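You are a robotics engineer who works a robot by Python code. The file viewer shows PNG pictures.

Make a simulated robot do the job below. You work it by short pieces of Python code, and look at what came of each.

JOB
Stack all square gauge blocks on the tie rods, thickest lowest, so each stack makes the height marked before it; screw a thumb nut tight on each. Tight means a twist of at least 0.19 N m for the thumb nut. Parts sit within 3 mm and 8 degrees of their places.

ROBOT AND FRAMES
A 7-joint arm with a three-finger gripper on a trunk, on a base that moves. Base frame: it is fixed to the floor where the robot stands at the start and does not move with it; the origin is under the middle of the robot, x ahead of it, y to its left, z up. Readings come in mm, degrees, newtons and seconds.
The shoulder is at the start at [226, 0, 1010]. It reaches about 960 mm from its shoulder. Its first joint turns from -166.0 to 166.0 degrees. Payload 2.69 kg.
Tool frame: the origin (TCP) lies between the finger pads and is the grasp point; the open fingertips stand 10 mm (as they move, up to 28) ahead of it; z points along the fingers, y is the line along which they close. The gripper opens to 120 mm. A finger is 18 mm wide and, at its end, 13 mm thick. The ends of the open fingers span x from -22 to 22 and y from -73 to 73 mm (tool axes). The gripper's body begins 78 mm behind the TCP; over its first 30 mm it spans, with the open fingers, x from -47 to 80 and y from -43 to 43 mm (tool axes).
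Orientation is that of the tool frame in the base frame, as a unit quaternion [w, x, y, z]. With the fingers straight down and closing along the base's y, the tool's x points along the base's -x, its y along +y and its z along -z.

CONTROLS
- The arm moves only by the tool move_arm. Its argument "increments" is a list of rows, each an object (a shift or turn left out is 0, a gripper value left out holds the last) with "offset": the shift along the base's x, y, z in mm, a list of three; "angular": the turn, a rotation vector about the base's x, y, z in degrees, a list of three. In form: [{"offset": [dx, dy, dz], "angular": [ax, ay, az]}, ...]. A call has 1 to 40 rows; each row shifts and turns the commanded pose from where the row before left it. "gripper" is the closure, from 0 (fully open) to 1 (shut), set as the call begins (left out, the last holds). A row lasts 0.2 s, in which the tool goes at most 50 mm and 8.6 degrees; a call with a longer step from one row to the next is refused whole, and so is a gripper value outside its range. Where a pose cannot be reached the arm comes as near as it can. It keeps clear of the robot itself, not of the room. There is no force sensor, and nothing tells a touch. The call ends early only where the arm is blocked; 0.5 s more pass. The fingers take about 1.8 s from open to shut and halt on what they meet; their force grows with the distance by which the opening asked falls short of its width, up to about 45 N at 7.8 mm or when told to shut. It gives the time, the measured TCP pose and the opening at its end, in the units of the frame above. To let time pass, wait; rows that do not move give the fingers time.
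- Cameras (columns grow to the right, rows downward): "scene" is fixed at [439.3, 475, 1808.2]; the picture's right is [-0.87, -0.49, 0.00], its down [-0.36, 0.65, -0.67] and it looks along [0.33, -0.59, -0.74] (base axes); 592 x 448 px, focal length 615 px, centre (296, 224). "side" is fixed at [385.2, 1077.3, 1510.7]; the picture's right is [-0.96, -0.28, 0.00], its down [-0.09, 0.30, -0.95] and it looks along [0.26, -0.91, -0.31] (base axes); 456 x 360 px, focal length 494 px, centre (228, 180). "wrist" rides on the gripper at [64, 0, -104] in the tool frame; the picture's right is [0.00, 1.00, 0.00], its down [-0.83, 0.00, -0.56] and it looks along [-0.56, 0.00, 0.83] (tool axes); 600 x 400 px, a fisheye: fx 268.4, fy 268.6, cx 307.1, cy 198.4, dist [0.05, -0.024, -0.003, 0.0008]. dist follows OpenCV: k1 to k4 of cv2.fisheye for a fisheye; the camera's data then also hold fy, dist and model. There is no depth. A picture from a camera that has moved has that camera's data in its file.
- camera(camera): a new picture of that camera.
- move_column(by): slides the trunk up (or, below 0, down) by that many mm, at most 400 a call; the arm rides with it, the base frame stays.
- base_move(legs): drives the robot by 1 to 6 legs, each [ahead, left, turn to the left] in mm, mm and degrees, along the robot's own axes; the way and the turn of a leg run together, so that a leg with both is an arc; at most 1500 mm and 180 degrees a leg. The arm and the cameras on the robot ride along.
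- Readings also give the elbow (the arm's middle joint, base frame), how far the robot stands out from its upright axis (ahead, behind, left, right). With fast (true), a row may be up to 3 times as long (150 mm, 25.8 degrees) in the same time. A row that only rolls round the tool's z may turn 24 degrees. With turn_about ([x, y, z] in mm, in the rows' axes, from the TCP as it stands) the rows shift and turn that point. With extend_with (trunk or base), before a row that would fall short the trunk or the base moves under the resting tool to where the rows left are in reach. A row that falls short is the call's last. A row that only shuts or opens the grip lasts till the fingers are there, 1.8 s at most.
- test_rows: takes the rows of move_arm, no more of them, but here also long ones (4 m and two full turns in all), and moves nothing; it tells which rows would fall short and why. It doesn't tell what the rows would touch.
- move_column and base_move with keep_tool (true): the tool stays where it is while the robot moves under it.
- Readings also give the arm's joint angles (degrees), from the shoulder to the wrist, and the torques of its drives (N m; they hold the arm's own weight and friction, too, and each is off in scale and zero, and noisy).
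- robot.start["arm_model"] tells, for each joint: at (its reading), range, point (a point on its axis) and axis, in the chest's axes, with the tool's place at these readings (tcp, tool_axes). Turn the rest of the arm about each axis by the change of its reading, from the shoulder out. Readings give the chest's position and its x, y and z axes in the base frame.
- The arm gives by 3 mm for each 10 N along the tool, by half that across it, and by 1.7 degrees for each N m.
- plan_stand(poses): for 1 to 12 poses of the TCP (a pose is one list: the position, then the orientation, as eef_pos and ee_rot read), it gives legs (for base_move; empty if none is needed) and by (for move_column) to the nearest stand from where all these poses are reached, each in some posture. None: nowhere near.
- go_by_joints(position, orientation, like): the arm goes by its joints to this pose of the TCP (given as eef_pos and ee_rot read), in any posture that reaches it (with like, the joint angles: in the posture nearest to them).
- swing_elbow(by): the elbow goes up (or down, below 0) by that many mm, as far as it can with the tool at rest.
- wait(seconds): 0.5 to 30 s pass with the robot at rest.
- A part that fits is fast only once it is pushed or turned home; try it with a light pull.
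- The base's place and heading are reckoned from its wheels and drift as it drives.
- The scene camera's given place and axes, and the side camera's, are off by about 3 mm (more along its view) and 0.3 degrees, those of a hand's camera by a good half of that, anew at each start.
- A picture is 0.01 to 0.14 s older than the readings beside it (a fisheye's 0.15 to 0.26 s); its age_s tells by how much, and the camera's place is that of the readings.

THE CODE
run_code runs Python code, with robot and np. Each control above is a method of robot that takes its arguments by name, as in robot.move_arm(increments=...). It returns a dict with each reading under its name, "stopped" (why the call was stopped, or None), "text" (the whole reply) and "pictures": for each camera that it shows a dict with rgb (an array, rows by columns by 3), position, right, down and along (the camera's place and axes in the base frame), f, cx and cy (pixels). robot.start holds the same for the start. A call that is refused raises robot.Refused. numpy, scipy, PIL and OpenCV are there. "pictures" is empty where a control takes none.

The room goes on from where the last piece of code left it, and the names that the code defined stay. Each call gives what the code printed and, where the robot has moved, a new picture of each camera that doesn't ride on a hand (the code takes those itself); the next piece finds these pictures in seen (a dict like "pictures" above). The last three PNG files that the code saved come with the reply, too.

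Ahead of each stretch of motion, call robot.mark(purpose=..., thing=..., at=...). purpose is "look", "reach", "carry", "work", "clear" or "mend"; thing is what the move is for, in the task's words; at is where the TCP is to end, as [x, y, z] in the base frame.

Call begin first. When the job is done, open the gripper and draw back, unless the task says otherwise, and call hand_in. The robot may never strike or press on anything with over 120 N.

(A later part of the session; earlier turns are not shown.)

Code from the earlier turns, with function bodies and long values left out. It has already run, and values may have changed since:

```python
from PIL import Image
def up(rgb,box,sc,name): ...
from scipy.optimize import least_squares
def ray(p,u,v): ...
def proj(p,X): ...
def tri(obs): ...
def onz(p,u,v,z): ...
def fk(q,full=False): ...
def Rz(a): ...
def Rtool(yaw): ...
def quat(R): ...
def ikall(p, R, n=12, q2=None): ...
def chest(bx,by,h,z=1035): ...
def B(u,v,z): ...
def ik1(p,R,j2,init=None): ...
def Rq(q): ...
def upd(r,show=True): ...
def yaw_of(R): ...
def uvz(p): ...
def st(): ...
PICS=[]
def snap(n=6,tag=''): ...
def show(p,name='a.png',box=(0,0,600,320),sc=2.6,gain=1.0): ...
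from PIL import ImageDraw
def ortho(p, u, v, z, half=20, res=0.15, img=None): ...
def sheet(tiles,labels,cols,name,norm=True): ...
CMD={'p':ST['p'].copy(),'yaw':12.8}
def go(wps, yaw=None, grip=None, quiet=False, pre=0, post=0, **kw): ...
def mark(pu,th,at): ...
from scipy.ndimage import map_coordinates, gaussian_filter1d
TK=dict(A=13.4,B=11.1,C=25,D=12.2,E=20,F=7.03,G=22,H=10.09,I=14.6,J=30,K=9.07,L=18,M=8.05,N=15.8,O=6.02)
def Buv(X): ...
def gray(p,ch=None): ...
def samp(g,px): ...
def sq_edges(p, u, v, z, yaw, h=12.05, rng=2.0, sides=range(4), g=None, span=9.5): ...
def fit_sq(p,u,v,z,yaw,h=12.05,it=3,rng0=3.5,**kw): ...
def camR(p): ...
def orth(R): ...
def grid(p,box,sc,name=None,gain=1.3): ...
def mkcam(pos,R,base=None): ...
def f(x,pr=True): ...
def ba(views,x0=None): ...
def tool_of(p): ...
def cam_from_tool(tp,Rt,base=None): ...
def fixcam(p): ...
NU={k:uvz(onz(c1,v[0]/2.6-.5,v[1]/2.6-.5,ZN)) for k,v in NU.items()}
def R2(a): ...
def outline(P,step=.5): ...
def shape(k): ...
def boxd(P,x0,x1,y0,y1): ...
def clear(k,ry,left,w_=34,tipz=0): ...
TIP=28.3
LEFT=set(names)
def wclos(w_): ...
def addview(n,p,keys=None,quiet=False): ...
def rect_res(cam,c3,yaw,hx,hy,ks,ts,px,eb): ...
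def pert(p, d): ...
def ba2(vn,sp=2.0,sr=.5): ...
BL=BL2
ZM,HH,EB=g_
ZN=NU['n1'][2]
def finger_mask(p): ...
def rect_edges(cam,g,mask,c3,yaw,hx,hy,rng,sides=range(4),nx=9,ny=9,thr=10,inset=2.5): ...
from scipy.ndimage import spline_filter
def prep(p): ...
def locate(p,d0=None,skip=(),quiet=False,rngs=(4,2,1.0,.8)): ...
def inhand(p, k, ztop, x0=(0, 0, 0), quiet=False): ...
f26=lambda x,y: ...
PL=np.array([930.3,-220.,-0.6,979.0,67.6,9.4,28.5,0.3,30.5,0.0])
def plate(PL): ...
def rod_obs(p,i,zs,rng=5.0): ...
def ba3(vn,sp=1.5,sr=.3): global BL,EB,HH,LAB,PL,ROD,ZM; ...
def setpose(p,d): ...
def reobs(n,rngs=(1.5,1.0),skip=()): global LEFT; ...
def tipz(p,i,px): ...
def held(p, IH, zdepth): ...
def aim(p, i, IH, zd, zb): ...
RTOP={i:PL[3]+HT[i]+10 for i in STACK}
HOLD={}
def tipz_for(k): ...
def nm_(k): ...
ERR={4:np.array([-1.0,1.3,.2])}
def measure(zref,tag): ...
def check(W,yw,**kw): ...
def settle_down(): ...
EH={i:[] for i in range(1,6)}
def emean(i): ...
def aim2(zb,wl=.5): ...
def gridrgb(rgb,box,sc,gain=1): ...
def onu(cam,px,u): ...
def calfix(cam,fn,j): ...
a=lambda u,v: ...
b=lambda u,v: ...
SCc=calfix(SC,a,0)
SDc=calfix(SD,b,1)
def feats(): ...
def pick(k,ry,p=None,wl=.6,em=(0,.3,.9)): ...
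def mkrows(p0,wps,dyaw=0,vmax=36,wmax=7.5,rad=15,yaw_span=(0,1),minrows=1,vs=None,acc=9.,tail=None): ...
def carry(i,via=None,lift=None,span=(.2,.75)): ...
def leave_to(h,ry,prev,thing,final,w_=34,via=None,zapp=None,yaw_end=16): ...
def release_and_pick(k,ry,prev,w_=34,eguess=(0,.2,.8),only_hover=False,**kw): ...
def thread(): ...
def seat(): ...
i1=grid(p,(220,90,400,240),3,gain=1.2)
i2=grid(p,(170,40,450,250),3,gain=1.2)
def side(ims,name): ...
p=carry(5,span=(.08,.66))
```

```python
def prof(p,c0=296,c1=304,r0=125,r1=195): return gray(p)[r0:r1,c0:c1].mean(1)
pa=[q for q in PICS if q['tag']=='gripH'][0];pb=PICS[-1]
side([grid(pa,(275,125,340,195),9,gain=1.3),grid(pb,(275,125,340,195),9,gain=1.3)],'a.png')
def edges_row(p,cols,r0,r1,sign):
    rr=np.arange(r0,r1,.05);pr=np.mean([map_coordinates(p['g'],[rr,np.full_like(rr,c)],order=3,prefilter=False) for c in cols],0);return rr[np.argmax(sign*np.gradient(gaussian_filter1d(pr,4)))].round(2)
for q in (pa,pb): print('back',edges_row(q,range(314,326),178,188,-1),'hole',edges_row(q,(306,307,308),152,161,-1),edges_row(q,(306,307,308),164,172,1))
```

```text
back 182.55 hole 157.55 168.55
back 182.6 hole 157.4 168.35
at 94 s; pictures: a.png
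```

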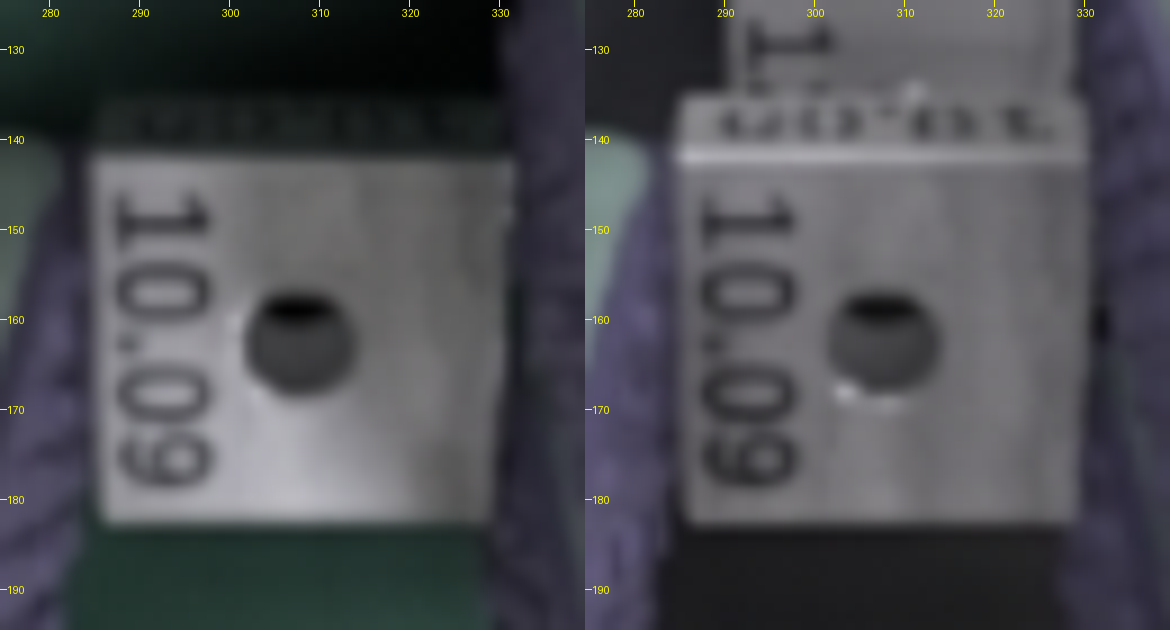

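```python
def circ(cam,g,c3,R0,sign,rng=1.5,angs=None,thr=5,its=3):
    c=np.array(c3,float);Rr=R0;angs=np.arange(0,360,15) if angs is None else np.array(angs)
    for it in range(its):
        d=np.arange(-rng,rng+.01,.05);A=np.radians(angs);N=np.c_[np.cos(A),np.sin(A),0*A]
        X=c+(Rr+d)[None,:,None]*N[:,None,:];px=proj(cam,Buv(X));pr=map_coordinates(g,[px[...,1],px[...,0]],order=3,prefilter=False)
        gr=sign*np.gradient(gaussian_filter1d(pr,3,axis=1),axis=1)*20;i=gr.argmax(1);ok=(gr.max(1)>thr)&(i>0)&(i<len(d)-1)
        P=X[np.arange(len(A)),i][ok,:2]
        r=least_squares(lambda y:np.r_[np.hypot(*(P-y[:2]).T)-y[2],(y[2]-R0)*.5],[c[0],c[1],Rr],loss='soft_l1',f_scale=.1);c[:2]=r.x[:2];Rr=r.x[2];rng=max(.9,rng*.6)
    return c[:2],Rr,float(np.median(np.abs(r.fun))),int(ok.sum())
def handcam(p): return cam_from_tool(np.zeros(3),Rtool(12),p)
for q in PICS:
    if q['tag'].startswith('grip') and len(q['tag'])==5:
        k=q['tag'][4];zt=q['T'][2]-((PL[3] if q['T'][0]>930 else ZM)+TK[k]);ih=inhand(q,k,zt,quiet=True)
        print(k,ih.round(2),circ(handcam(q),q['g'],(ih[0],ih[1],-zt),3.2,1))
_inh=inhand
def backedge(p,ih,zt):
    cam=handcam(p);ob=rect_edges(cam,p['g'],np.zeros((400,600),bool),(ih[0],ih[1],-zt),ih[2],HH,HH,2.5,sides=[0],thr=6)
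    return float(np.median([uvz(onz(cam,*q,-zt))[0] for q in ob[2]]))
def inhand(p,k,zt,x0=(0,0,0),quiet=False):
    prep(p)
    if p['tag'].startswith('grip'):
        ih=_inh(p,k,zt,x0,quiet=True);c,Rr,res,n=circ(handcam(p),p['g'],(ih[0],ih[1],-zt),3.2,1)
        assert n>=16 and np.abs(c-ih[:2]).max()<.8,(c,ih,n)
        ih[:2]=(c*2+ih[:2])/3;HOLD['be']=backedge(p,ih,zt)-ih[0]
    else:
        ih=np.array(x0,float);ih[0]=backedge(p,ih,zt)-HOLD['be']
    if not quiet: print('  inhand',k,ih.round(2),'ztop %.1f'%zt)
    return ih
HOLD['ih']=inhand(pa,'H',HOLD['zt']);p=measure(RTOP[5],'hov')
thread();p=seat();grid(p,(170,60,450,260),3,'a.png',1.2)
```

```text
L [ 1.29  0.1  -0.03] (array([1.22823245, 0.18257822]), np.float64(3.4323969047883964), 0.06112420033767085, 24)
J [-1.26  0.13  0.  ] (array([-1.31990859,  0.15747021]), np.float64(3.380607656338874), 0.05612727627650038, 24)
C [ 0.01  0.09 -0.47] (array([0.10085927, 0.0480583 ]), np.float64(3.3366643729809486), 0.05293125312863278, 24)
E [-0.06 -0.06  0.36] (array([-0.08922287, -0.05996754]), np.float64(3.4173892989559955), 0.04735800305336069, 24)
G [ 1.16 -0.02  0.07] (array([ 1.10422546, -0.03268072]), np.float64(3.4035845400611553), 0.05299917136362309, 24)
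G [0.74 0.04 0.01] (array([0.89441618, 0.02830456]), np.float64(3.2575798891745418), 0.04623416192270158, 24)
D [-1.04  0.01  0.07] (array([-1.03666957, -0.00991912]), np.float64(3.2682545682378805), 0.04063472829689774, 24)
H [ 0.91  0.15 -0.18] (array([0.83787858, 0.16570235]), np.float64(3.3376782838477883), 0.04796326952606078, 24)
  inhand H [ 0.86  0.16 -0.18] ztop 21.5
  loc IF2345 res 0.08 true-read [-2.15 -0.41 -1.17  0.16  0.02 -0.09] | true-cmd [-0.79  0.32 -0.19] dyaw 0.03 tilt [0.08 0.06]
  inhand H [ 0.91  0.16 -0.18] ztop 21.5
  hov hole-rod [-0.21 -1.34  3.92]
  loc IF2345 res 0.08 true-read [-0.72  0.68 -1.68  0.16 -0.09 -0.12] | true-cmd [-0.6   1.46 -0.36] dyaw 0.06 tilt [0.1  0.05]
  inhand H [ 0.91  0.16 -0.18] ztop 21.5
  in hole-rod [ 0.08  0.61 -5.81]
  loc I2345 res 0.08 true-read [-1.04  0.34 -0.58  0.09  0.05 -0.09] | true-cmd [-0.82  1.54 -0.03] dyaw 0.09 tilt [-0.02  0.06]
  inhand H [ 0.91  0.16 -0.18] ztop 21.5
  down hole-rod [-0.3   0.14 -0.48]
at 97 s; pictures: scene, side, a.png
```

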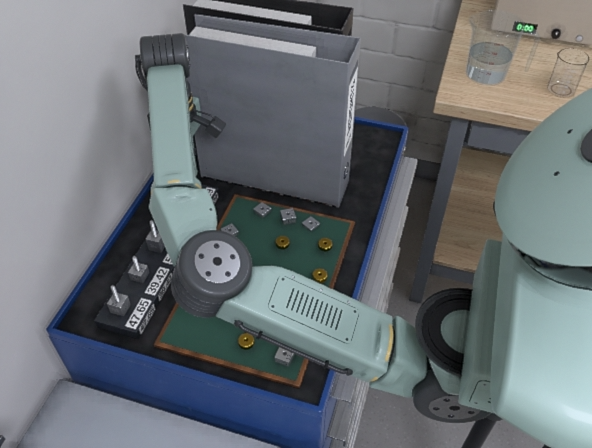

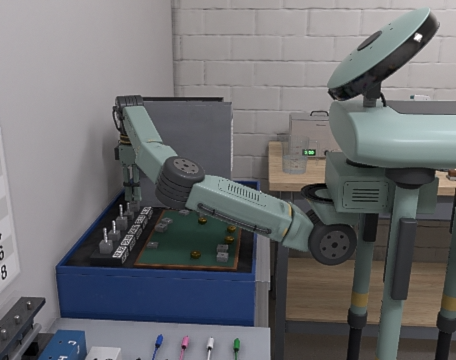

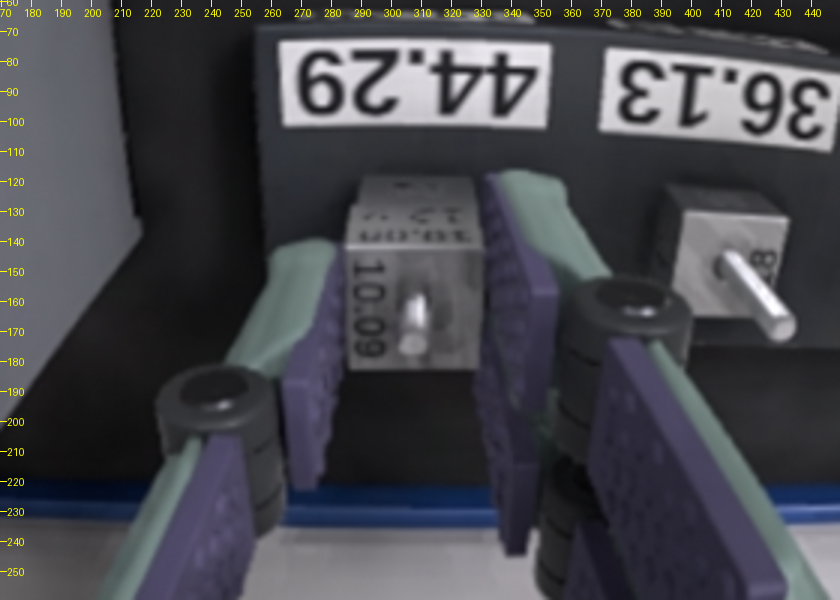

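```python
rest=LEFT|set(NU)
for k in sorted(LEFT):
    y=BL[k][2];print(k,TK[k],[(round(ry),*[(float(x[0]),x[1]) if isinstance(x,tuple) else x for x in clear(k,ry,rest)]) for ry in (y-90,y,y+90) if -70<ry<100])
assert clear('I',BL['I'][2],rest)[0][0]>4
p=release_and_pick('I',BL['I'][2],nm_('H'))
p=carry(1);i1=grid(p,(220,60,400,240),3,gain=1.2)
thread();p=seat();side([i1,grid(p,(220,60,400,240),3,gain=1.2)],'a.png')
```

```text
A 13.4 [(-5, (4.9, 'B'), 294), (85, (19.3, 'B'), 256)]
B 11.1 [(-3, (4.0, 'n2'), 247), (87, (13.0, 'n2'), 208)]
F 7.03 [(-3, (53.8, 'I'), 235), (87, (63.9, 'I'), 197)]
I 14.6 [(-21, (4.6, 'K'), 130), (69, (28.0, 'K'), 96)]
K 9.07 [(-38, (2.5, 'I'), 76), (52, (8.4, 'I'), 50)]
M 8.05 [(-24, (24.2, 'N'), 7), (66, (1.9, 'N'), -25)]
N 15.8 [(-59, (2.0, 'M'), 12), (31, (-1.3, 'O'), 4)]
O 6.02 [(-29, (0.6, 'N'), 13), (61, (2.0, 'N'), -17)]
t 100.2 uvz [ 862.6 -241.9 1017.9] yaw -8.8 tilt [ 0.08 -0.14] w 33.4 q [-36, 107, 70, 105, 68, 104, 127] elb [734.0, 82.0, 1148.0] ch 1035.3 
   read-cmd [-0.   0.6  0.7]
  loc IONFKM12345 res 0.09 true-read [ 0.1   1.19 -0.94  0.09  0.1  -0.02] | true-cmd [-0.32 -0.04  0.48] dyaw 0.09 tilt [-0.04  0.06]
  block-map [-0.1   0.13 -0.11] 36
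t 102.6 uvz [ 863.  -242.1 1001. ] yaw -8.8 tilt [ 0.11 -0.03] w 24.1 q [-36, 106, 71, 106, 69, 103, 126] elb [736.0, 84.0, 1144.0] ch 1035.3 
   read-cmd [0.2 0.3 0.8]
  loc ONFKM12345 res 0.09 true-read [-0.08 -0.47 -0.58  0.14  0.08 -0.04] | true-cmd [-0.59  0.09  0.5 ] dyaw 0.20 tilt [-0.03  0.08]
  inhand I [0.25 0.04 0.02] ztop 18.0
  tips above mat 4.3
t 106.1 uvz [ 962.7  -85.1 1072.3] yaw 11.5 tilt [0.01 0.11] w 24.1 q [-45, 112, 72, 82, 70, 109, 138] elb [697.0, 122.0, 1180.0] ch 1036.2 
   read-cmd [-0.4  0.1 -1.2]
  loc K1234 res 0.06 true-read [-0.35 -0.69 -0.8   0.02  0.3  -0.1 ] | true-cmd [ 0.67  0.16 -0.32] dyaw -0.18 tilt [-0.22  0.18]
  inhand I [0.25 0.04 0.02] ztop 18.0
  hov hole-rod [ 0.18 -0.74  3.64]
  loc K1234 res 0.06 true-read [-1.65 -2.54 -2.03 -0.13  0.09 -0.14] | true-cmd [-0.61  0.08 -1.3 ] dyaw -0.11 tilt [-0.03  0.07]
  inhand I [0.25 0.04 0.02] ztop 18.0
  in hole-rod [-1.05 -0.42 -6.72]
  loc 1234 res 0.07 true-read [-0.7  -0.63 -0.29  0.06  0.06 -0.01] | true-cmd [-1.14  0.45 -0.54] dyaw -0.07 tilt [0.1  0.08]
  inhand I [0.24 0.04 0.02] ztop 18.0
  down hole-rod [-1.06  0.01 -0.61]
at 109 s; pictures: scene, side, a.png
```

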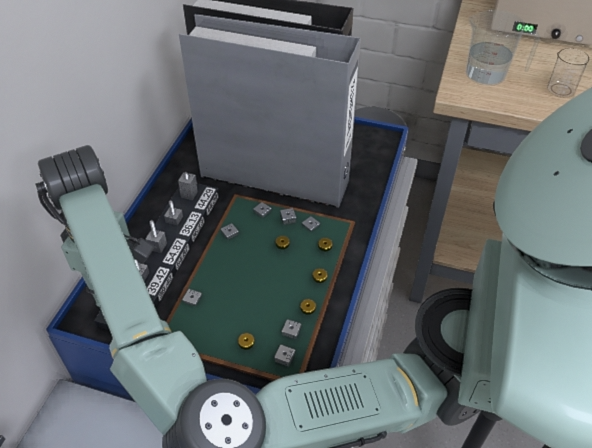

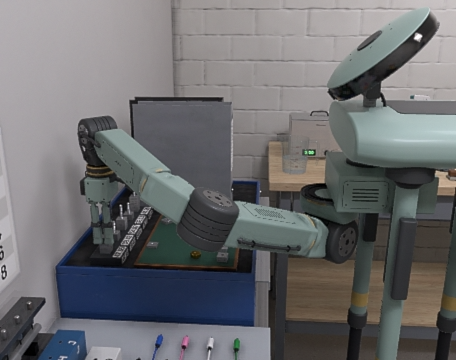

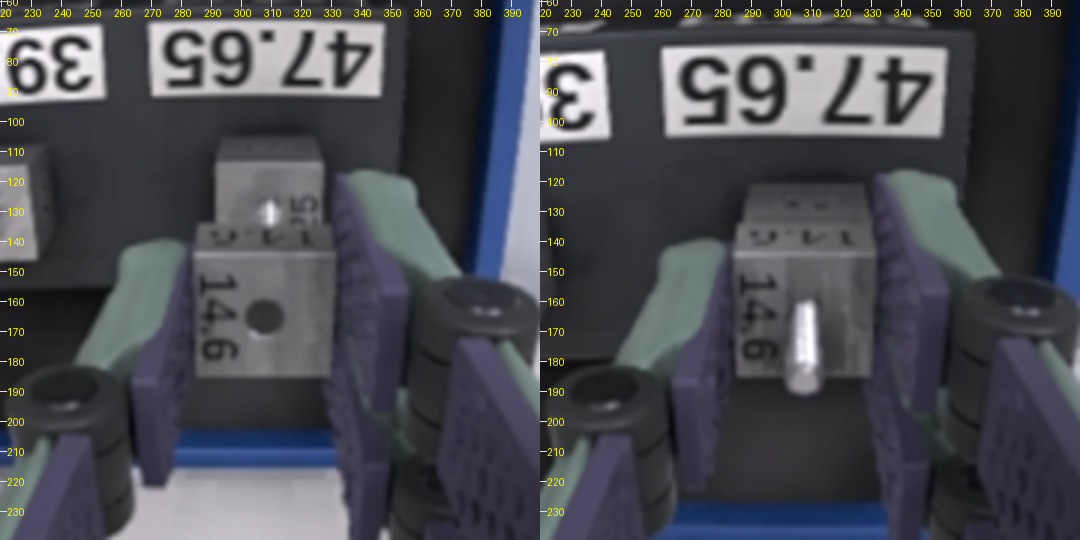

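```python
def fsnap(name,n=8):
    c=dict(SCc if name=='scene' else SDc);c['img']=np.mean([robot.camera(camera=name)['pictures'][name]['rgb'].astype(float) for _ in range(n)],0);return c
cs=fsnap('scene');cd=fsnap('side')
def overlay(c,box,sc,T,Rt,boxes):
    im=grid(c,box,sc,gain=1.2);d=ImageDraw.Draw(im)
    for (x0,x1,y0,y1,z0,z1),col in boxes:
        C=np.array([[x,y,z] for x in(x0,x1) for y in(y0,y1) for z in(z0,z1)],float);px=(proj(c,B(*T)+C@Rt.T)-box[:2]+.5)*sc
        for i in range(8):
            for j in range(i):
                if bin(i^j).count('1')==1: d.line([tuple(px[i]),tuple(px[j])],fill=col)
    return im
bx=[((-47,80,-43,43,-108,-78),(255,0,0))]
side([overlay(cs,(25,135,145,315),6,p['T'],p['TR'],bx),overlay(cd,(65,105,145,260),7,p['T'],p['TR'],bx)],'a.png')
```

```text
at 109 s; pictures: a.png
```

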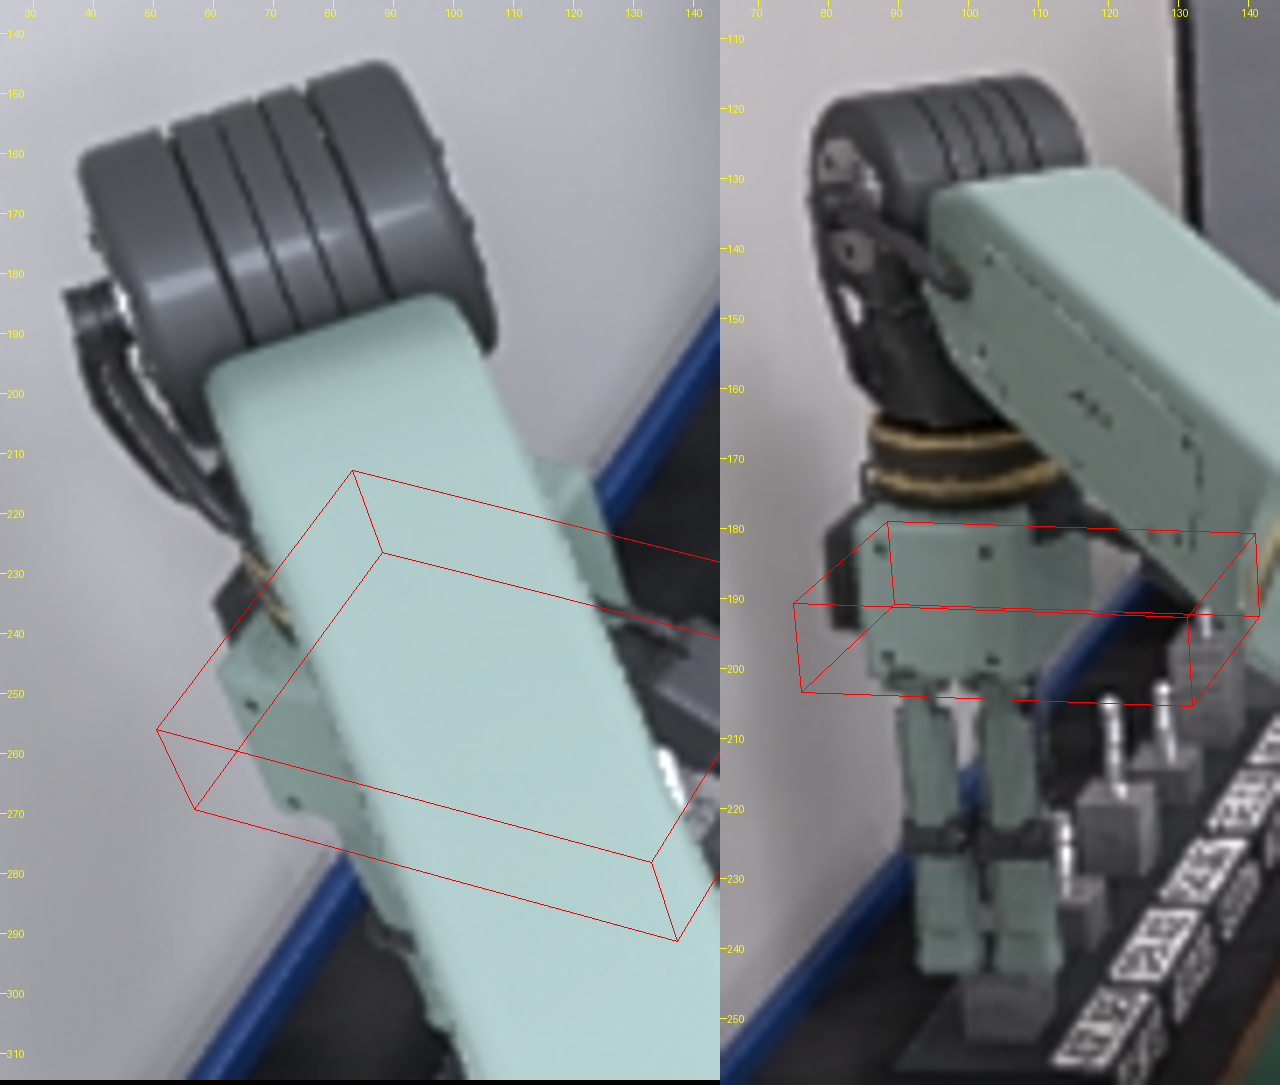

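```python
def leave_to(h,ry,prev,thing,final,w_=34,via=None,zapp=None,yaw_end=16,slow=False):
    c0=uvz(CMD['p']);zc=max(c0[2]+24,1044);za=zapp or max(1034,h[2]+16)
    W=[c0+[0,0,22],(c0[0]-48,c0[1],zc)]+(via or []);vs=[20,30]+[34]*(len(W)-2)
    e=np.array([h[0],h[1],za])
    if slow:
        d=np.array(W[-1])-e;W.append(e+d*40/np.linalg.norm(d));vs.append(34);yaw_end=max(yaw_end,50)
    W+=[e,h];vs+=[14 if slow else 34,10]
    Lp=np.linalg.norm(np.diff(np.array([c0]+W,float),axis=0),axis=1).sum()-20
    kw=dict(rad=20,yaw_span=(58/Lp,1-yaw_end/Lp),vs=vs)
    check(W,12+ry,**kw)
    mark('clear',prev,(c0[0]-48,c0[1],zc));go([c0],grip=wclos(w_),quiet=True)
    mark('reach',thing,final)
    go(W,yaw=12+ry,post=2,**kw)
p=release_and_pick('M',BL['M'][2],nm_('I'),only_hover=True,slow=True,eguess=(0,.8,.5));show(p,'a.png',sc=2,gain=1.2)
```

```text
t 114.1 uvz [ 821.3 -364.4 1012.3] yaw -12.1 tilt [ 0.07 -0.14] w 33.8 q [-20, 113, 76, 101, 64, 98, 118] elb [763.0, -17.0, 1183.0] ch 1033.8 
   read-cmd [0.3 0.2 1.4]
  loc NFKM2345 res 0.07 true-read [ 0.12  1.25 -0.42  0.13 -0.    0.05] | true-cmd [1.03 0.82 1.16] dyaw 0.19 tilt [-0.07 -0.01]
at 114 s; pictures: scene, side, a.png
```

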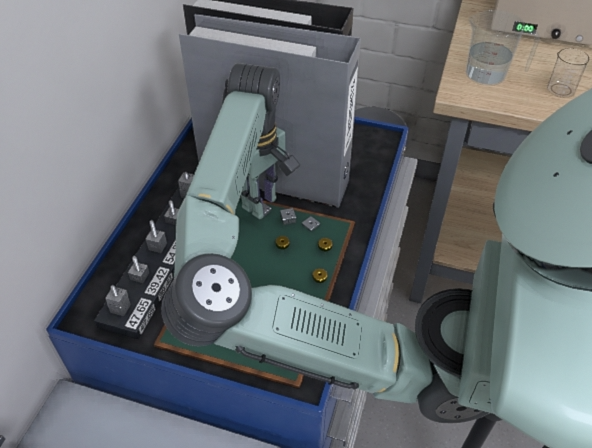

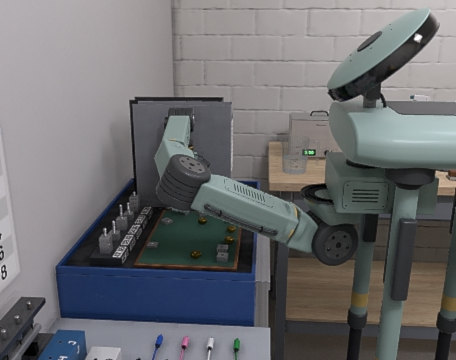

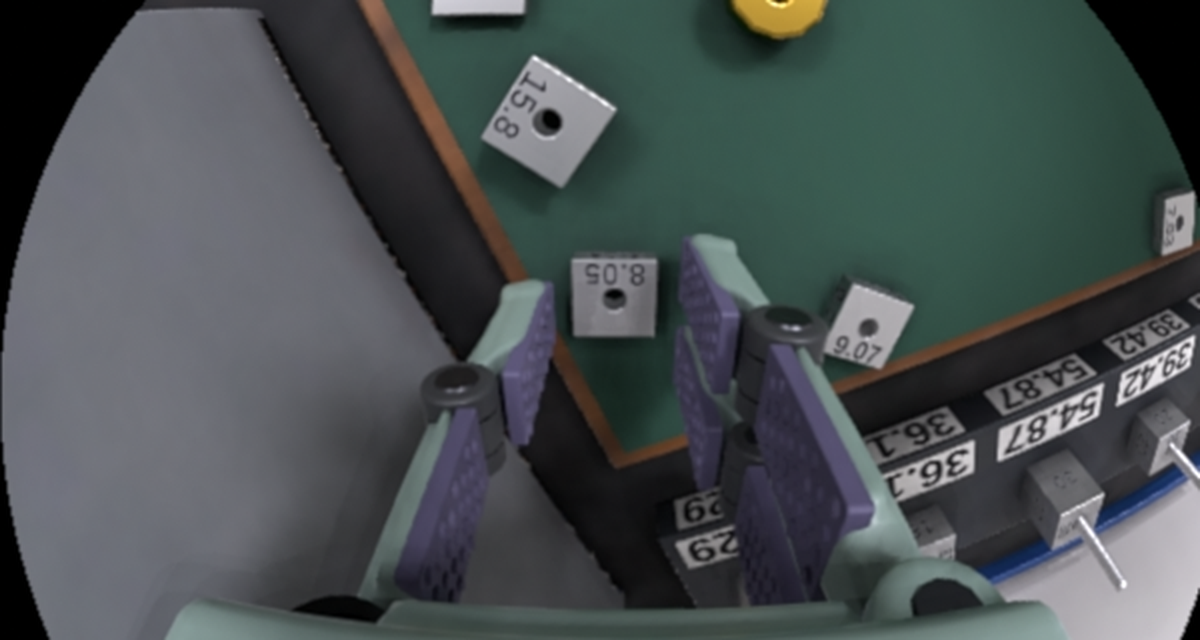

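```python
p=pick('M',BL['M'][2],p)
p=carry(1);i1=grid(p,(220,60,400,240),3,gain=1.2)
thread();p=seat();side([i1,grid(p,(220,60,400,240),3,gain=1.2)],'a.png')
```

```text
block-map [-0.1  -0.06  0.28] 36
t 116.0 uvz [ 819.5 -365.6  998.4] yaw -12.4 tilt [-0.04 -0.11] w 24.3 q [-20, 112, 77, 103, 66, 97, 118] elb [762.0, -12.0, 1177.0] ch 1033.8 
   read-cmd [-0.9 -1.1  1.3]
  loc NK2345 res 0.06 true-read [ 1.11  2.21 -0.38  0.07  0.16 -0.05] | true-cmd [0.46 0.18 1.61] dyaw -0.14 tilt [-0.03 -0.05]
  inhand M [-0.06  0.01 -0.3 ] ztop 22.6
  tips above mat 2.4
t 120.3 uvz [ 963.2  -84.6 1072.3] yaw 12.0 tilt [-0.1   0.13] w 24.3 q [-45, 112, 72, 82, 70, 109, 137] elb [699.0, 120.0, 1176.0] ch 1036.3 
   read-cmd [-0.4  0.3  0.3]
  loc K1234 res 0.07 true-read [ 0.36 -0.65 -1.97  0.03  0.04 -0.02] | true-cmd [-0.06 -0.38  0.44] dyaw -0.01 tilt [-0.31  0.18]
  inhand M [-0.09  0.01 -0.3 ] ztop 22.6
  hov hole-rod [-0.51 -1.04  4.86]
  loc K1234 res 0.06 true-read [-1.31 -1.2  -1.58 -0.02  0.07 -0.01] | true-cmd [-0.43 -0.54  0.64] dyaw 0.07 tilt [-0.35  0.27]
  inhand M [-0.1   0.01 -0.3 ] ztop 22.6
  in hole-rod [-0.53 -0.54 -5.05]
  loc 1234 res 0.06 true-read [-0.29 -0.53 -1.63  0.06 -0.01 -0.07] | true-cmd [-1.2  -0.59  1.62] dyaw 0.08 tilt [0.02 0.47]
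  inhand M [-0.1   0.01 -0.3 ] ztop 22.6
  down hole-rod [-0.97 -0.55  0.88]
at 123 s; pictures: scene, side, a.png
```

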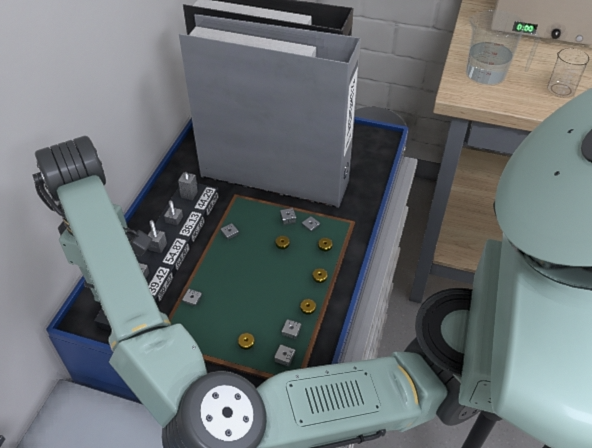

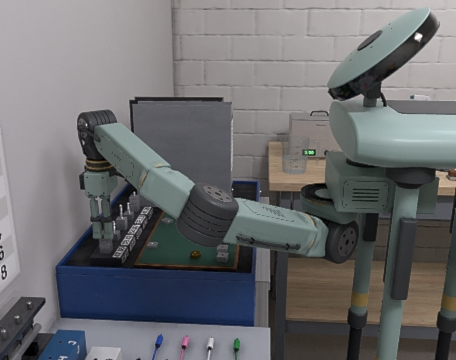

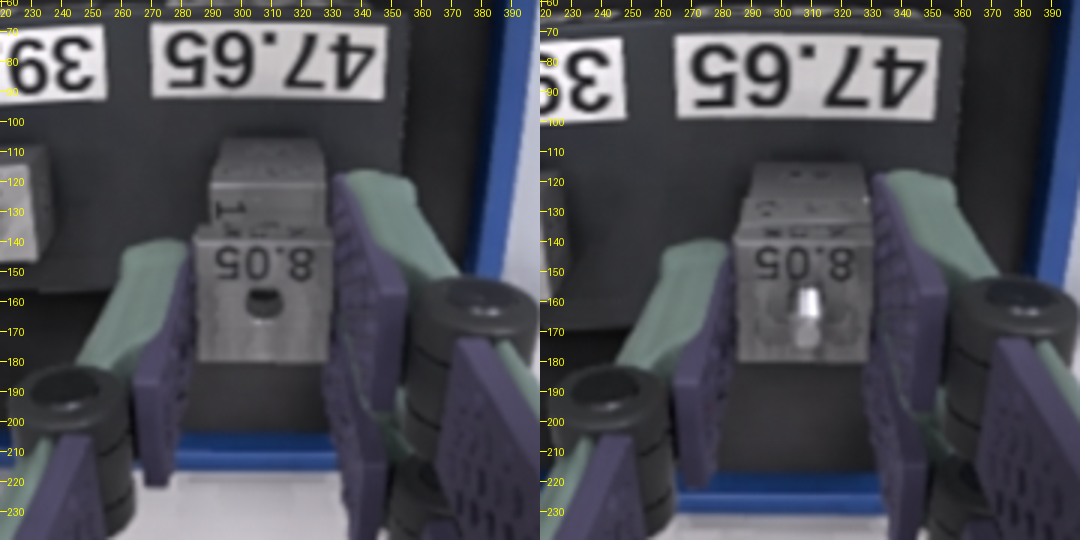

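```python
rest=LEFT|set(NU);print(clear('N',BL['N'][2]-90,rest),clear('N',BL['N'][2]-90,rest,32))
assert clear('N',BL['N'][2]-90,rest)[0][0]>2.5
p=release_and_pick('N',BL['N'][2]-90,nm_('M'),only_hover=True,slow=True,eguess=(0.3,.6,.8));show(p,'a.png',sc=2,gain=1.2)
```

```text
((np.float64(3.5), 'O'), 12) ((np.float64(4.0), 'O'), 12)
t 128.1 uvz [ 767.1 -358.6 1020.1] yaw -46.8 tilt [0.13 0.19] w 34.0 q [-20, 110, 70, 110, 64, 101, 144] elb [766.0, -7.0, 1171.0] ch 1034.6 
   read-cmd [-1.6  0.4  1.7]
  loc ONK345 res 0.07 true-read [ 0.98  1.66 -1.86  0.08  0.1  -0.11] | true-cmd [-0.83  0.41  1.54] dyaw -0.02 tilt [0.1  0.26]
at 128 s; pictures: scene, side, a.png
```

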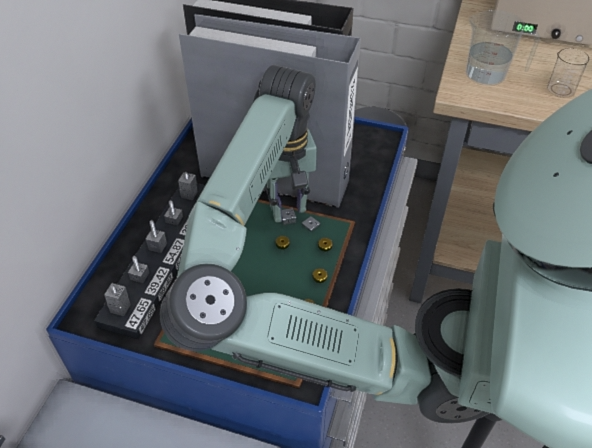

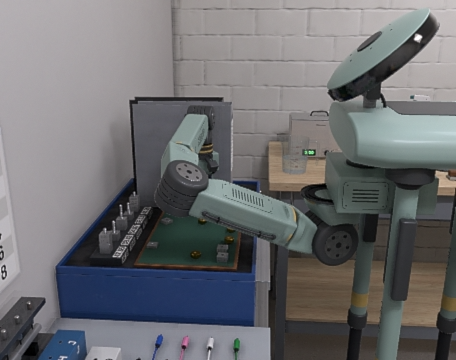

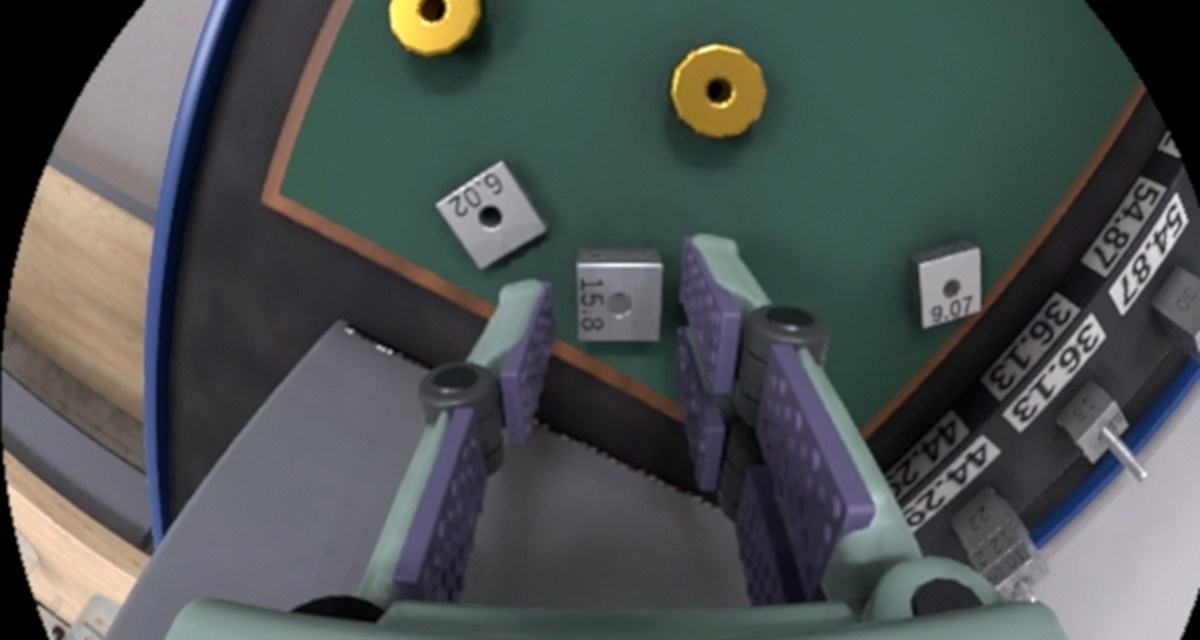

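```python
_tz=tipz_for
def tipz_for(k): return 6.8 if k=='N' else _tz(k)
p=pick('N',BL['N'][2]-90,p)
p=carry(3);i1=grid(p,(220,60,400,240),3,gain=1.2)
thread();p=seat();side([i1,grid(p,(220,60,400,240),3,gain=1.2)],'a.png')
```

```text
block-map [-0.05  0.08  0.13] 36
t 130.0 uvz [ 768.2 -359.5 1003.7] yaw -46.8 tilt [0.13 0.19] w 24.0 q [-20, 109, 71, 111, 65, 100, 143] elb [767.0, -8.0, 1164.0] ch 1034.6 
   read-cmd [-1.3 -0.7  1.8]
  loc OK345 res 0.08 true-read [ 1.18  1.36 -0.35 -0.11  0.04 -0.01] | true-cmd [-0.69  0.41  1.62] dyaw -0.07 tilt [0.13 0.17]
  inhand N [ 0.06 -0.02 -0.02] ztop 19.6
  tips above mat 7.1
t 134.1 uvz [ 964.4 -220.6 1085.5] yaw 11.5 tilt [0.01 0.11] w 24.0 q [-29, 116, 77, 77, 66, 107, 127] elb [736.0, 34.0, 1200.0] ch 1035.1 
   read-cmd [-0.1  0.2  2.4]
  loc 12345 res 0.06 true-read [-1.22 -0.2  -0.9   0.02 -0.12 -0.16] | true-cmd [-0.5   0.28  1.36] dyaw -0.22 tilt [0.05 0.16]
  inhand N [ 0.17 -0.02 -0.02] ztop 19.6
  hov hole-rod [ 1.06 -1.05  4.86]
  loc 12345 res 0.06 true-read [-0.39 -0.18 -1.49  0.16 -0.14 -0.02] | true-cmd [-0.71  1.19  1.78] dyaw -0.13 tilt [0.04 0.16]
  inhand N [ 0.17 -0.02 -0.02] ztop 19.6
  in hole-rod [ 0.09  0.57 -4.86]
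  loc 12345 res 0.08 true-read [-0.49 -0.7  -0.29  0.11  0.02 -0.05] | true-cmd [-0.95  1.17  1.84] dyaw -0.17 tilt [-0.11  0.2 ]
  inhand N [ 0.27 -0.02 -0.02] ztop 19.6
  down hole-rod [-0.03  0.13  0.01]
at 137 s; pictures: scene, side, a.png
```

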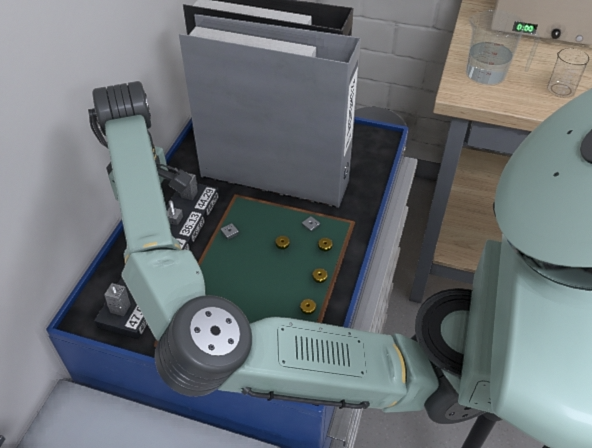

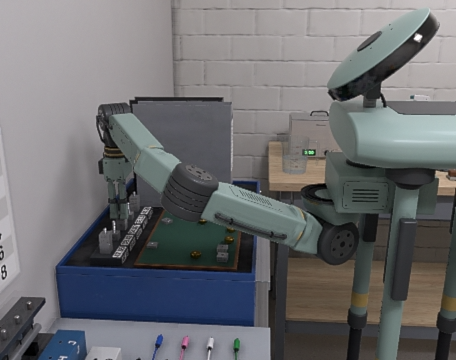

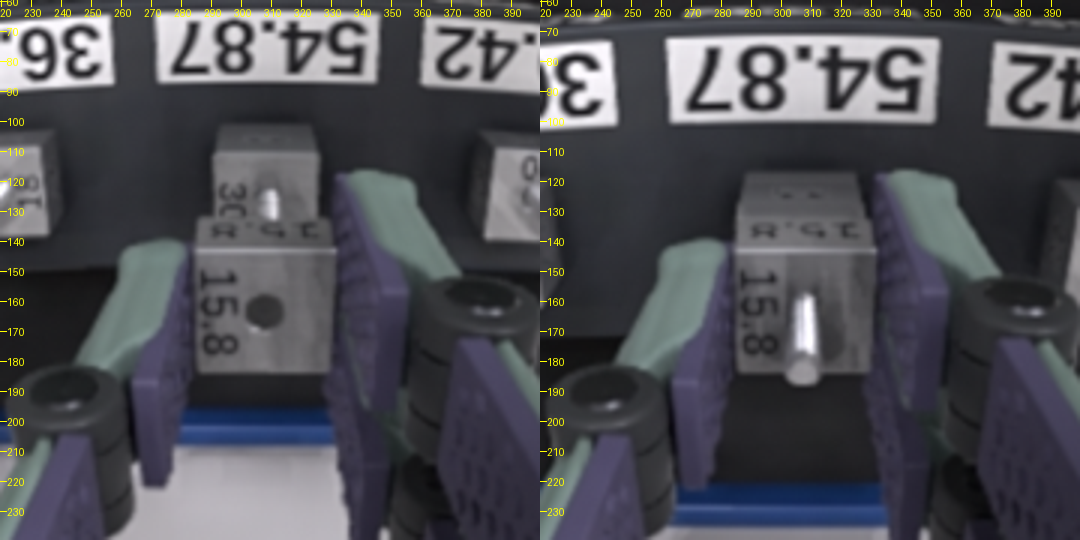

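```python
p=release_and_pick('K',BL['K'][2],nm_('N'),eguess=(-.3,.4,1.1))
p=carry(3);i1=grid(p,(220,60,400,240),3,gain=1.2)
thread();p=seat();side([i1,grid(p,(220,60,400,240),3,gain=1.2)],'a.png')
```

```text
t 140.6 uvz [ 859.2 -293.4 1013.4] yaw -26.1 tilt [-0.06  0.15] w 33.6 q [-28, 109, 73, 102, 67, 102, 140] elb [754.0, 40.0, 1162.0] ch 1034.4 
   read-cmd [-0.   2.1  2.1]
  loc OFK2345 res 0.06 true-read [ 0.14  1.38 -0.05  0.09 -0.02 -0.05] | true-cmd [-0.17  1.91  1.78] dyaw 0.31 tilt [0.01 0.28]
  block-map [-0.02  0.03  0.13] 36
t 142.5 uvz [ 857.8 -296.9  998.5] yaw -26.6 tilt [ 0.1  -0.05] w 24.1 q [-28, 108, 74, 103, 68, 100, 140] elb [754.0, 43.0, 1155.0] ch 1034.4 
   read-cmd [-1.2 -0.5  1.8]
  loc OF2345 res 0.06 true-read [-1.    0.8  -0.61  0.08  0.13  0.01] | true-cmd [-0.48  0.95  1.93] dyaw 0.18 tilt [0.03 0.2 ]
  inhand K [-0.02 -0.01 -0.34] ztop 21.5
  tips above mat 2.3
t 145.6 uvz [ 963.9 -217.8 1080.9] yaw 12.1 tilt [ 0.11 -0.01] w 24.1 q [-30, 116, 77, 78, 67, 107, 126] elb [737.0, 37.0, 1200.0] ch 1036.3 
   read-cmd [-0.3  2.8  3. ]
  loc 12345 res 0.07 true-read [ 0.25 -0.51 -1.28  0.01 -0.1  -0.07] | true-cmd [-0.18  2.51  2.  ] dyaw 0.08 tilt [0.11 0.21]
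  inhand K [-0.02 -0.01 -0.34] ztop 21.5
  hov hole-rod [0.9  1.47 5.21]
  loc 12345 res 0.08 true-read [-2.02 -0.61 -1.53  0.06 -0.26 -0.08] | true-cmd [-0.35  2.54  1.48] dyaw 0.07 tilt [0.32 0.19]
  inhand K [-0.02 -0.01 -0.34] ztop 21.5
  hov hole-rod [0.21 0.49 1.91]
  loc 12345 res 0.08 true-read [-0.34  0.56 -1.33  0.   -0.17 -0.16] | true-cmd [-0.43  1.43  1.66] dyaw 0.07 tilt [0.12 0.22]
  inhand K [-0.02 -0.01 -0.34] ztop 21.5
  in hole-rod [ 0.02 -0.57 -5.2 ]
  loc 12345 res 0.07 true-read [-1.71  0.28 -1.44  0.1  -0.17 -0.13] | true-cmd [-1.63  0.92  1.91] dyaw 0.06 tilt [0.24 0.2 ]
  inhand K [-0.04 -0.01 -0.34] ztop 21.5
  down hole-rod [-0.95 -0.57 -0.02]
at 149 s; pictures: scene, side, a.png
```

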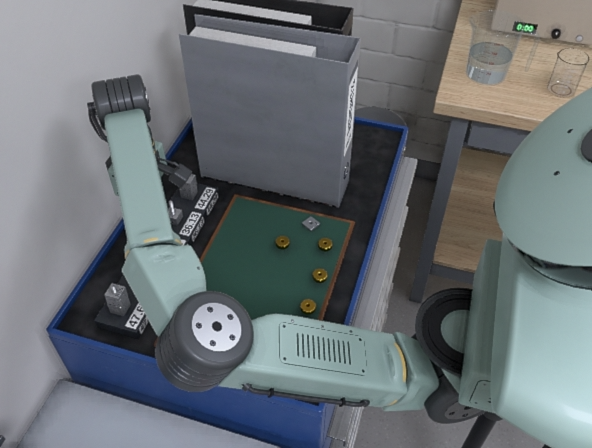

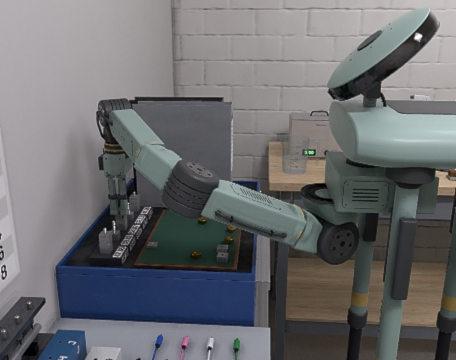

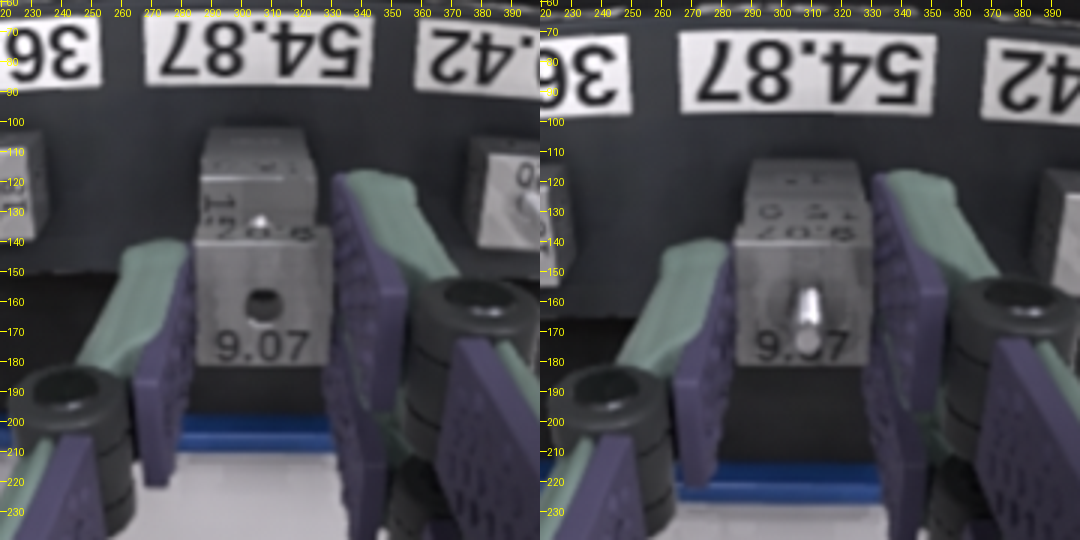

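```python
p=release_and_pick('A',BL['A'][2],nm_('K'),eguess=(.3,0,1.4))
ERR[2]=ERR[2]+[0,.2,.6]
p=carry(2);i1=grid(p,(220,60,400,240),3,gain=1.2)
thread();p=seat();side([i1,grid(p,(220,60,400,240),3,gain=1.2)],'a.png')
```

```text
t 153.2 uvz [ 685.3  -81.9 1017.2] yaw 7.6 tilt [0. 0.] w 34.0 q [-78, 106, 51, 138, 50, 102, 116] elb [535.0, 233.0, 1156.0] ch 1034.6 
   read-cmd [-0.5  0.7  1.8]
  loc BA res 0.09 true-read [ 1.8  -1.63 -1.54 -0.21 -0.02 -0.16] | true-cmd [1.38 0.06 1.8 ] dyaw 0.07 tilt [ 0.11 -0.17]
  block-map [-0.    0.    0.06] 36
t 155.1 uvz [685.3 -83.1 998.9] yaw 7.1 tilt [ 0.11 -0.02] w 23.9 q [-78, 105, 53, 140, 52, 101, 115] elb [535.0, 235.0, 1146.0] ch 1034.6 
   read-cmd [ 0.1 -0.4  1. ]
  loc B res 0.08 true-read [ 2.3  -1.59 -0.51  0.09  0.05 -0.06] | true-cmd [ 0.88 -0.39  1.4 ] dyaw -0.01 tilt [-0.02  0.09]
  inhand A [-0.22  0.   -0.1 ] ztop 17.9
  tips above mat 3.0
t 159.0 uvz [ 963.1 -152.3 1063.9] yaw 11.6 tilt [ 0.09 -0.24] w 23.9 q [-39, 115, 77, 83, 66, 104, 132] elb [710.0, 85.0, 1195.0] ch 1036.0 
   read-cmd [-1.2  0.2  0.4]
  loc 12345 res 0.08 true-read [-1.08  0.3  -0.76  0.13 -0.04 -0.09] | true-cmd [-2.08  0.81  0.54] dyaw -0.14 tilt [ 0.14 -0.05]
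  inhand A [-0.44  0.   -0.1 ] ztop 17.9
  hov hole-rod [-1.6   0.06  4.11]
  loc 12345 res 0.07 true-read [-2.01 -0.86 -0.75  0.04 -0.05 -0.07] | true-cmd [-1.76  1.04  1.27] dyaw -0.17 tilt [ 0.14 -0.08]
  inhand A [-0.45  0.   -0.1 ] ztop 17.9
  hov hole-rod [-0.13  0.34  3.  ]
  loc 12345 res 0.06 true-read [ 0.12 -0.49 -0.7   0.04 -0.02 -0.05] | true-cmd [-1.49  0.77  1.77] dyaw -0.19 tilt [ 0.02 -0.08]
  inhand A [-0.42  0.   -0.1 ] ztop 17.9
  in hole-rod [-0.07 -0.05 -4.54]
  loc 12345 res 0.08 true-read [ 0.22 -0.82 -0.62 -0.05 -0.04 -0.04] | true-cmd [-1.54  1.22  0.89] dyaw -0.15 tilt [ 0.2  -0.08]
  inhand A [-0.47  0.   -0.1 ] ztop 17.9
  down hole-rod [-0.21  0.55 -0.57]
at 163 s; pictures: scene, side, a.png
```

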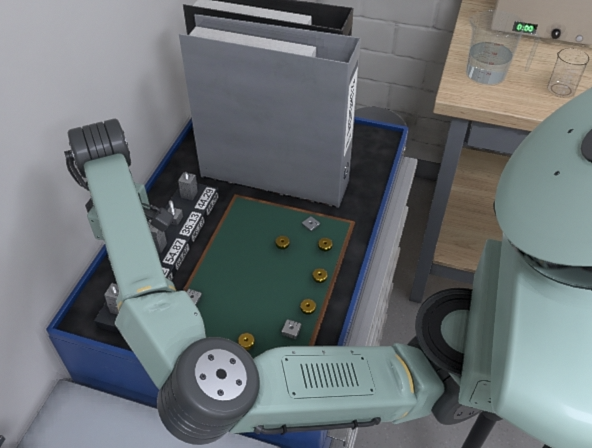

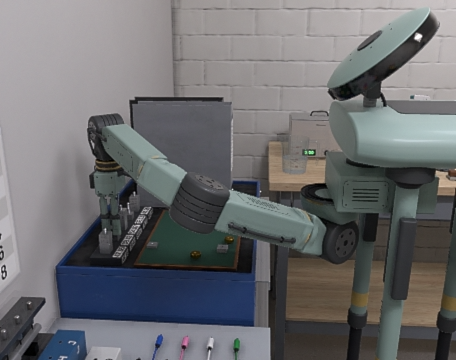

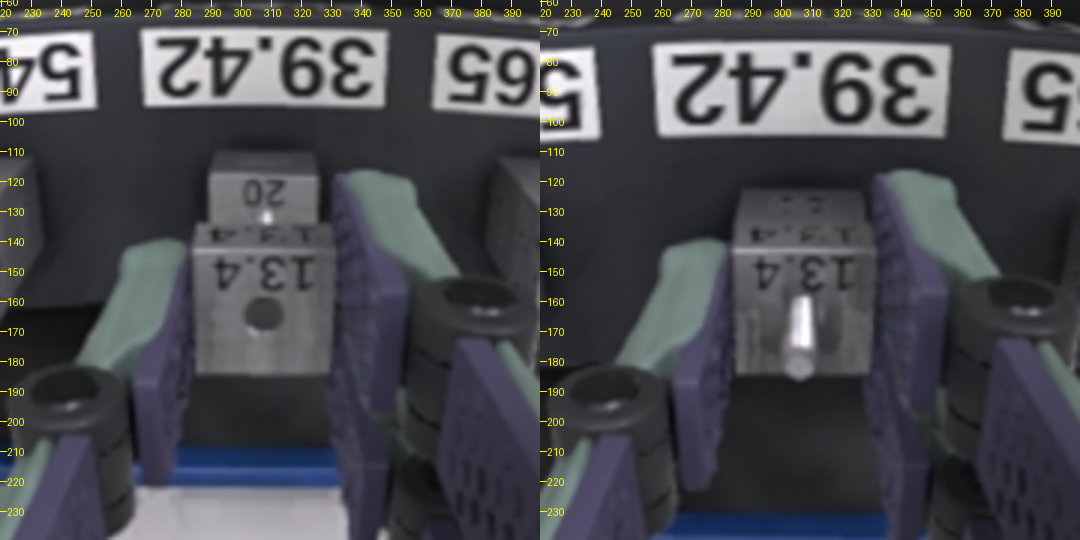

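```python
def prepn(p):
    if 'gn' not in p: im=p['img'];p['gn']=spline_filter((im[...,0]*1.0-im[...,2]*.35).astype(float))
def poly_edges(cam,g,mask,c3,ph,ap,rng,N=12,thr=8):
    d=np.arange(-rng,rng+.01,.05);A=[];T_=[];PX=[]
    for k in range(N):
        a_=np.radians(ph+360/N*k);n=np.array([np.cos(a_),np.sin(a_),0]);t=np.array([-n[1],n[0],0]);tts=np.array([-1.7,0,1.7])
        X=np.array(c3)+(ap+d)[None,:,None]*n+tts[:,None,None]*t;px=proj(cam,Buv(X));pr=map_coordinates(g,[px[...,1],px[...,0]],order=3,prefilter=False,mode='nearest')
        gr=-np.gradient(gaussian_filter1d(pr,3,axis=1),axis=1)*20
        for j in range(3):
            i=gr[j].argmax();q=px[j,i]
            if 1<i<len(d)-2 and gr[j,i]>thr and 0<=q[0]<599 and 2<=q[1]<399 and not mask[int(q[1]+.5),int(q[0]+.5)]: A.append(k);T_.append(tts[j]);PX.append(q)
    return np.array(A),np.array(T_),np.array(PX).reshape(-1,2)
def poly_res(cam,c3,ph,ap,ks,ts,px,eb=.3,N=12):
    a_=np.radians(ph+360/N*ks);Nn=np.stack([np.cos(a_),np.sin(a_),0*a_],1);T=np.stack([-np.sin(a_),np.cos(a_),0*a_],1)
    X=np.array(c3)+ap*Nn+ts[:,None]*T;p0=proj(cam,Buv(X));tt=proj(cam,Buv(X+T*.5))-p0;nn=np.stack([tt[:,1],-tt[:,0]],1);nn/=np.linalg.norm(nn,axis=1)[:,None]
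    nn*=np.sign(((proj(cam,Buv(X+Nn*.5))-p0)*nn).sum(1))[:,None];return ((px-p0)*nn).sum(1)-eb
vs_=[q for q in PICS if 'cam' in q and (q['tag'].startswith('grip') or q['tag'].startswith('pre') or q['tag']=='look1') and q['tag'] not in('preL','gripL2') and len(q['OB'])>=4]
NPH={};tiles=[];labs=[]
for k in NU:
    use=[]
    for q in vs_:
        px=proj(q['cam'],B(*NU[k]));dist=np.linalg.norm(B(*NU[k])-q['cam']['position'])
        if 50<px[0]<560 and 25<px[1]<270 and dist<235 and not q['mask'][int(px[1])-12:int(px[1])+13,int(px[0])-12:int(px[0])+13].any(): use.append(q);prepn(q)
    best=None
    for ph0 in (0,10,20):
        x=np.array([*NU[k],ph0,11.8])
        for rng in (2.2,1.2,.9):
            OBS=[(q,poly_edges(q['cam'],q['gn'],q['mask'],x[:3],x[3],x[4],rng)) for q in use];OBS=[o for o in OBS if len(o[1][0])>20]
            r=least_squares(lambda y:np.r_[np.concatenate([poly_res(q['cam'],y[:3],y[3],y[4],*ob) for q,ob in OBS])/.3,(y[2]-ZN)/2],x,loss='soft_l1');x=r.x
        if best is None or r.cost/len(r.fun)<best[0]: best=(r.cost/len(r.fun),x,np.median(np.abs(r.fun))*.3)
    print(k,len(use),best[1].round(2),round(best[2],2),NU[k].round(1));NPH[k]=best[1]
    q=min(use,key=lambda q:np.linalg.norm(B(*NU[k])-q['cam']['position']));tiles.append(ortho(q['cam']|{'img':q['img']},*best[1][:3],half=17,res=.12));labs.append(k+' '+q['tag'])
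sheet(tiles,labs,5,'a.png')
```

```text
n1 8 [749.85 -87.61 982.01  -0.59  11.7 ] 0.22 [749.  -87.4 981.7]
n2 3 [ 677.18 -177.25  981.17   20.13   11.79] 0.17 [ 675.7 -177.1  981.7]
n3 5 [ 676.04 -244.26  980.86    5.2    11.8 ] 0.24 [ 674.9 -243.6  981.7]
n4 4 [ 685.89 -312.42  982.1     4.96   11.79] 0.17 [ 684.4 -312.6  981.7]
n5 7 [ 759.04 -294.89  981.49   19.46   11.8 ] 0.2 [ 757.9 -294.6  981.7]
at 163 s; pictures: a.png
```

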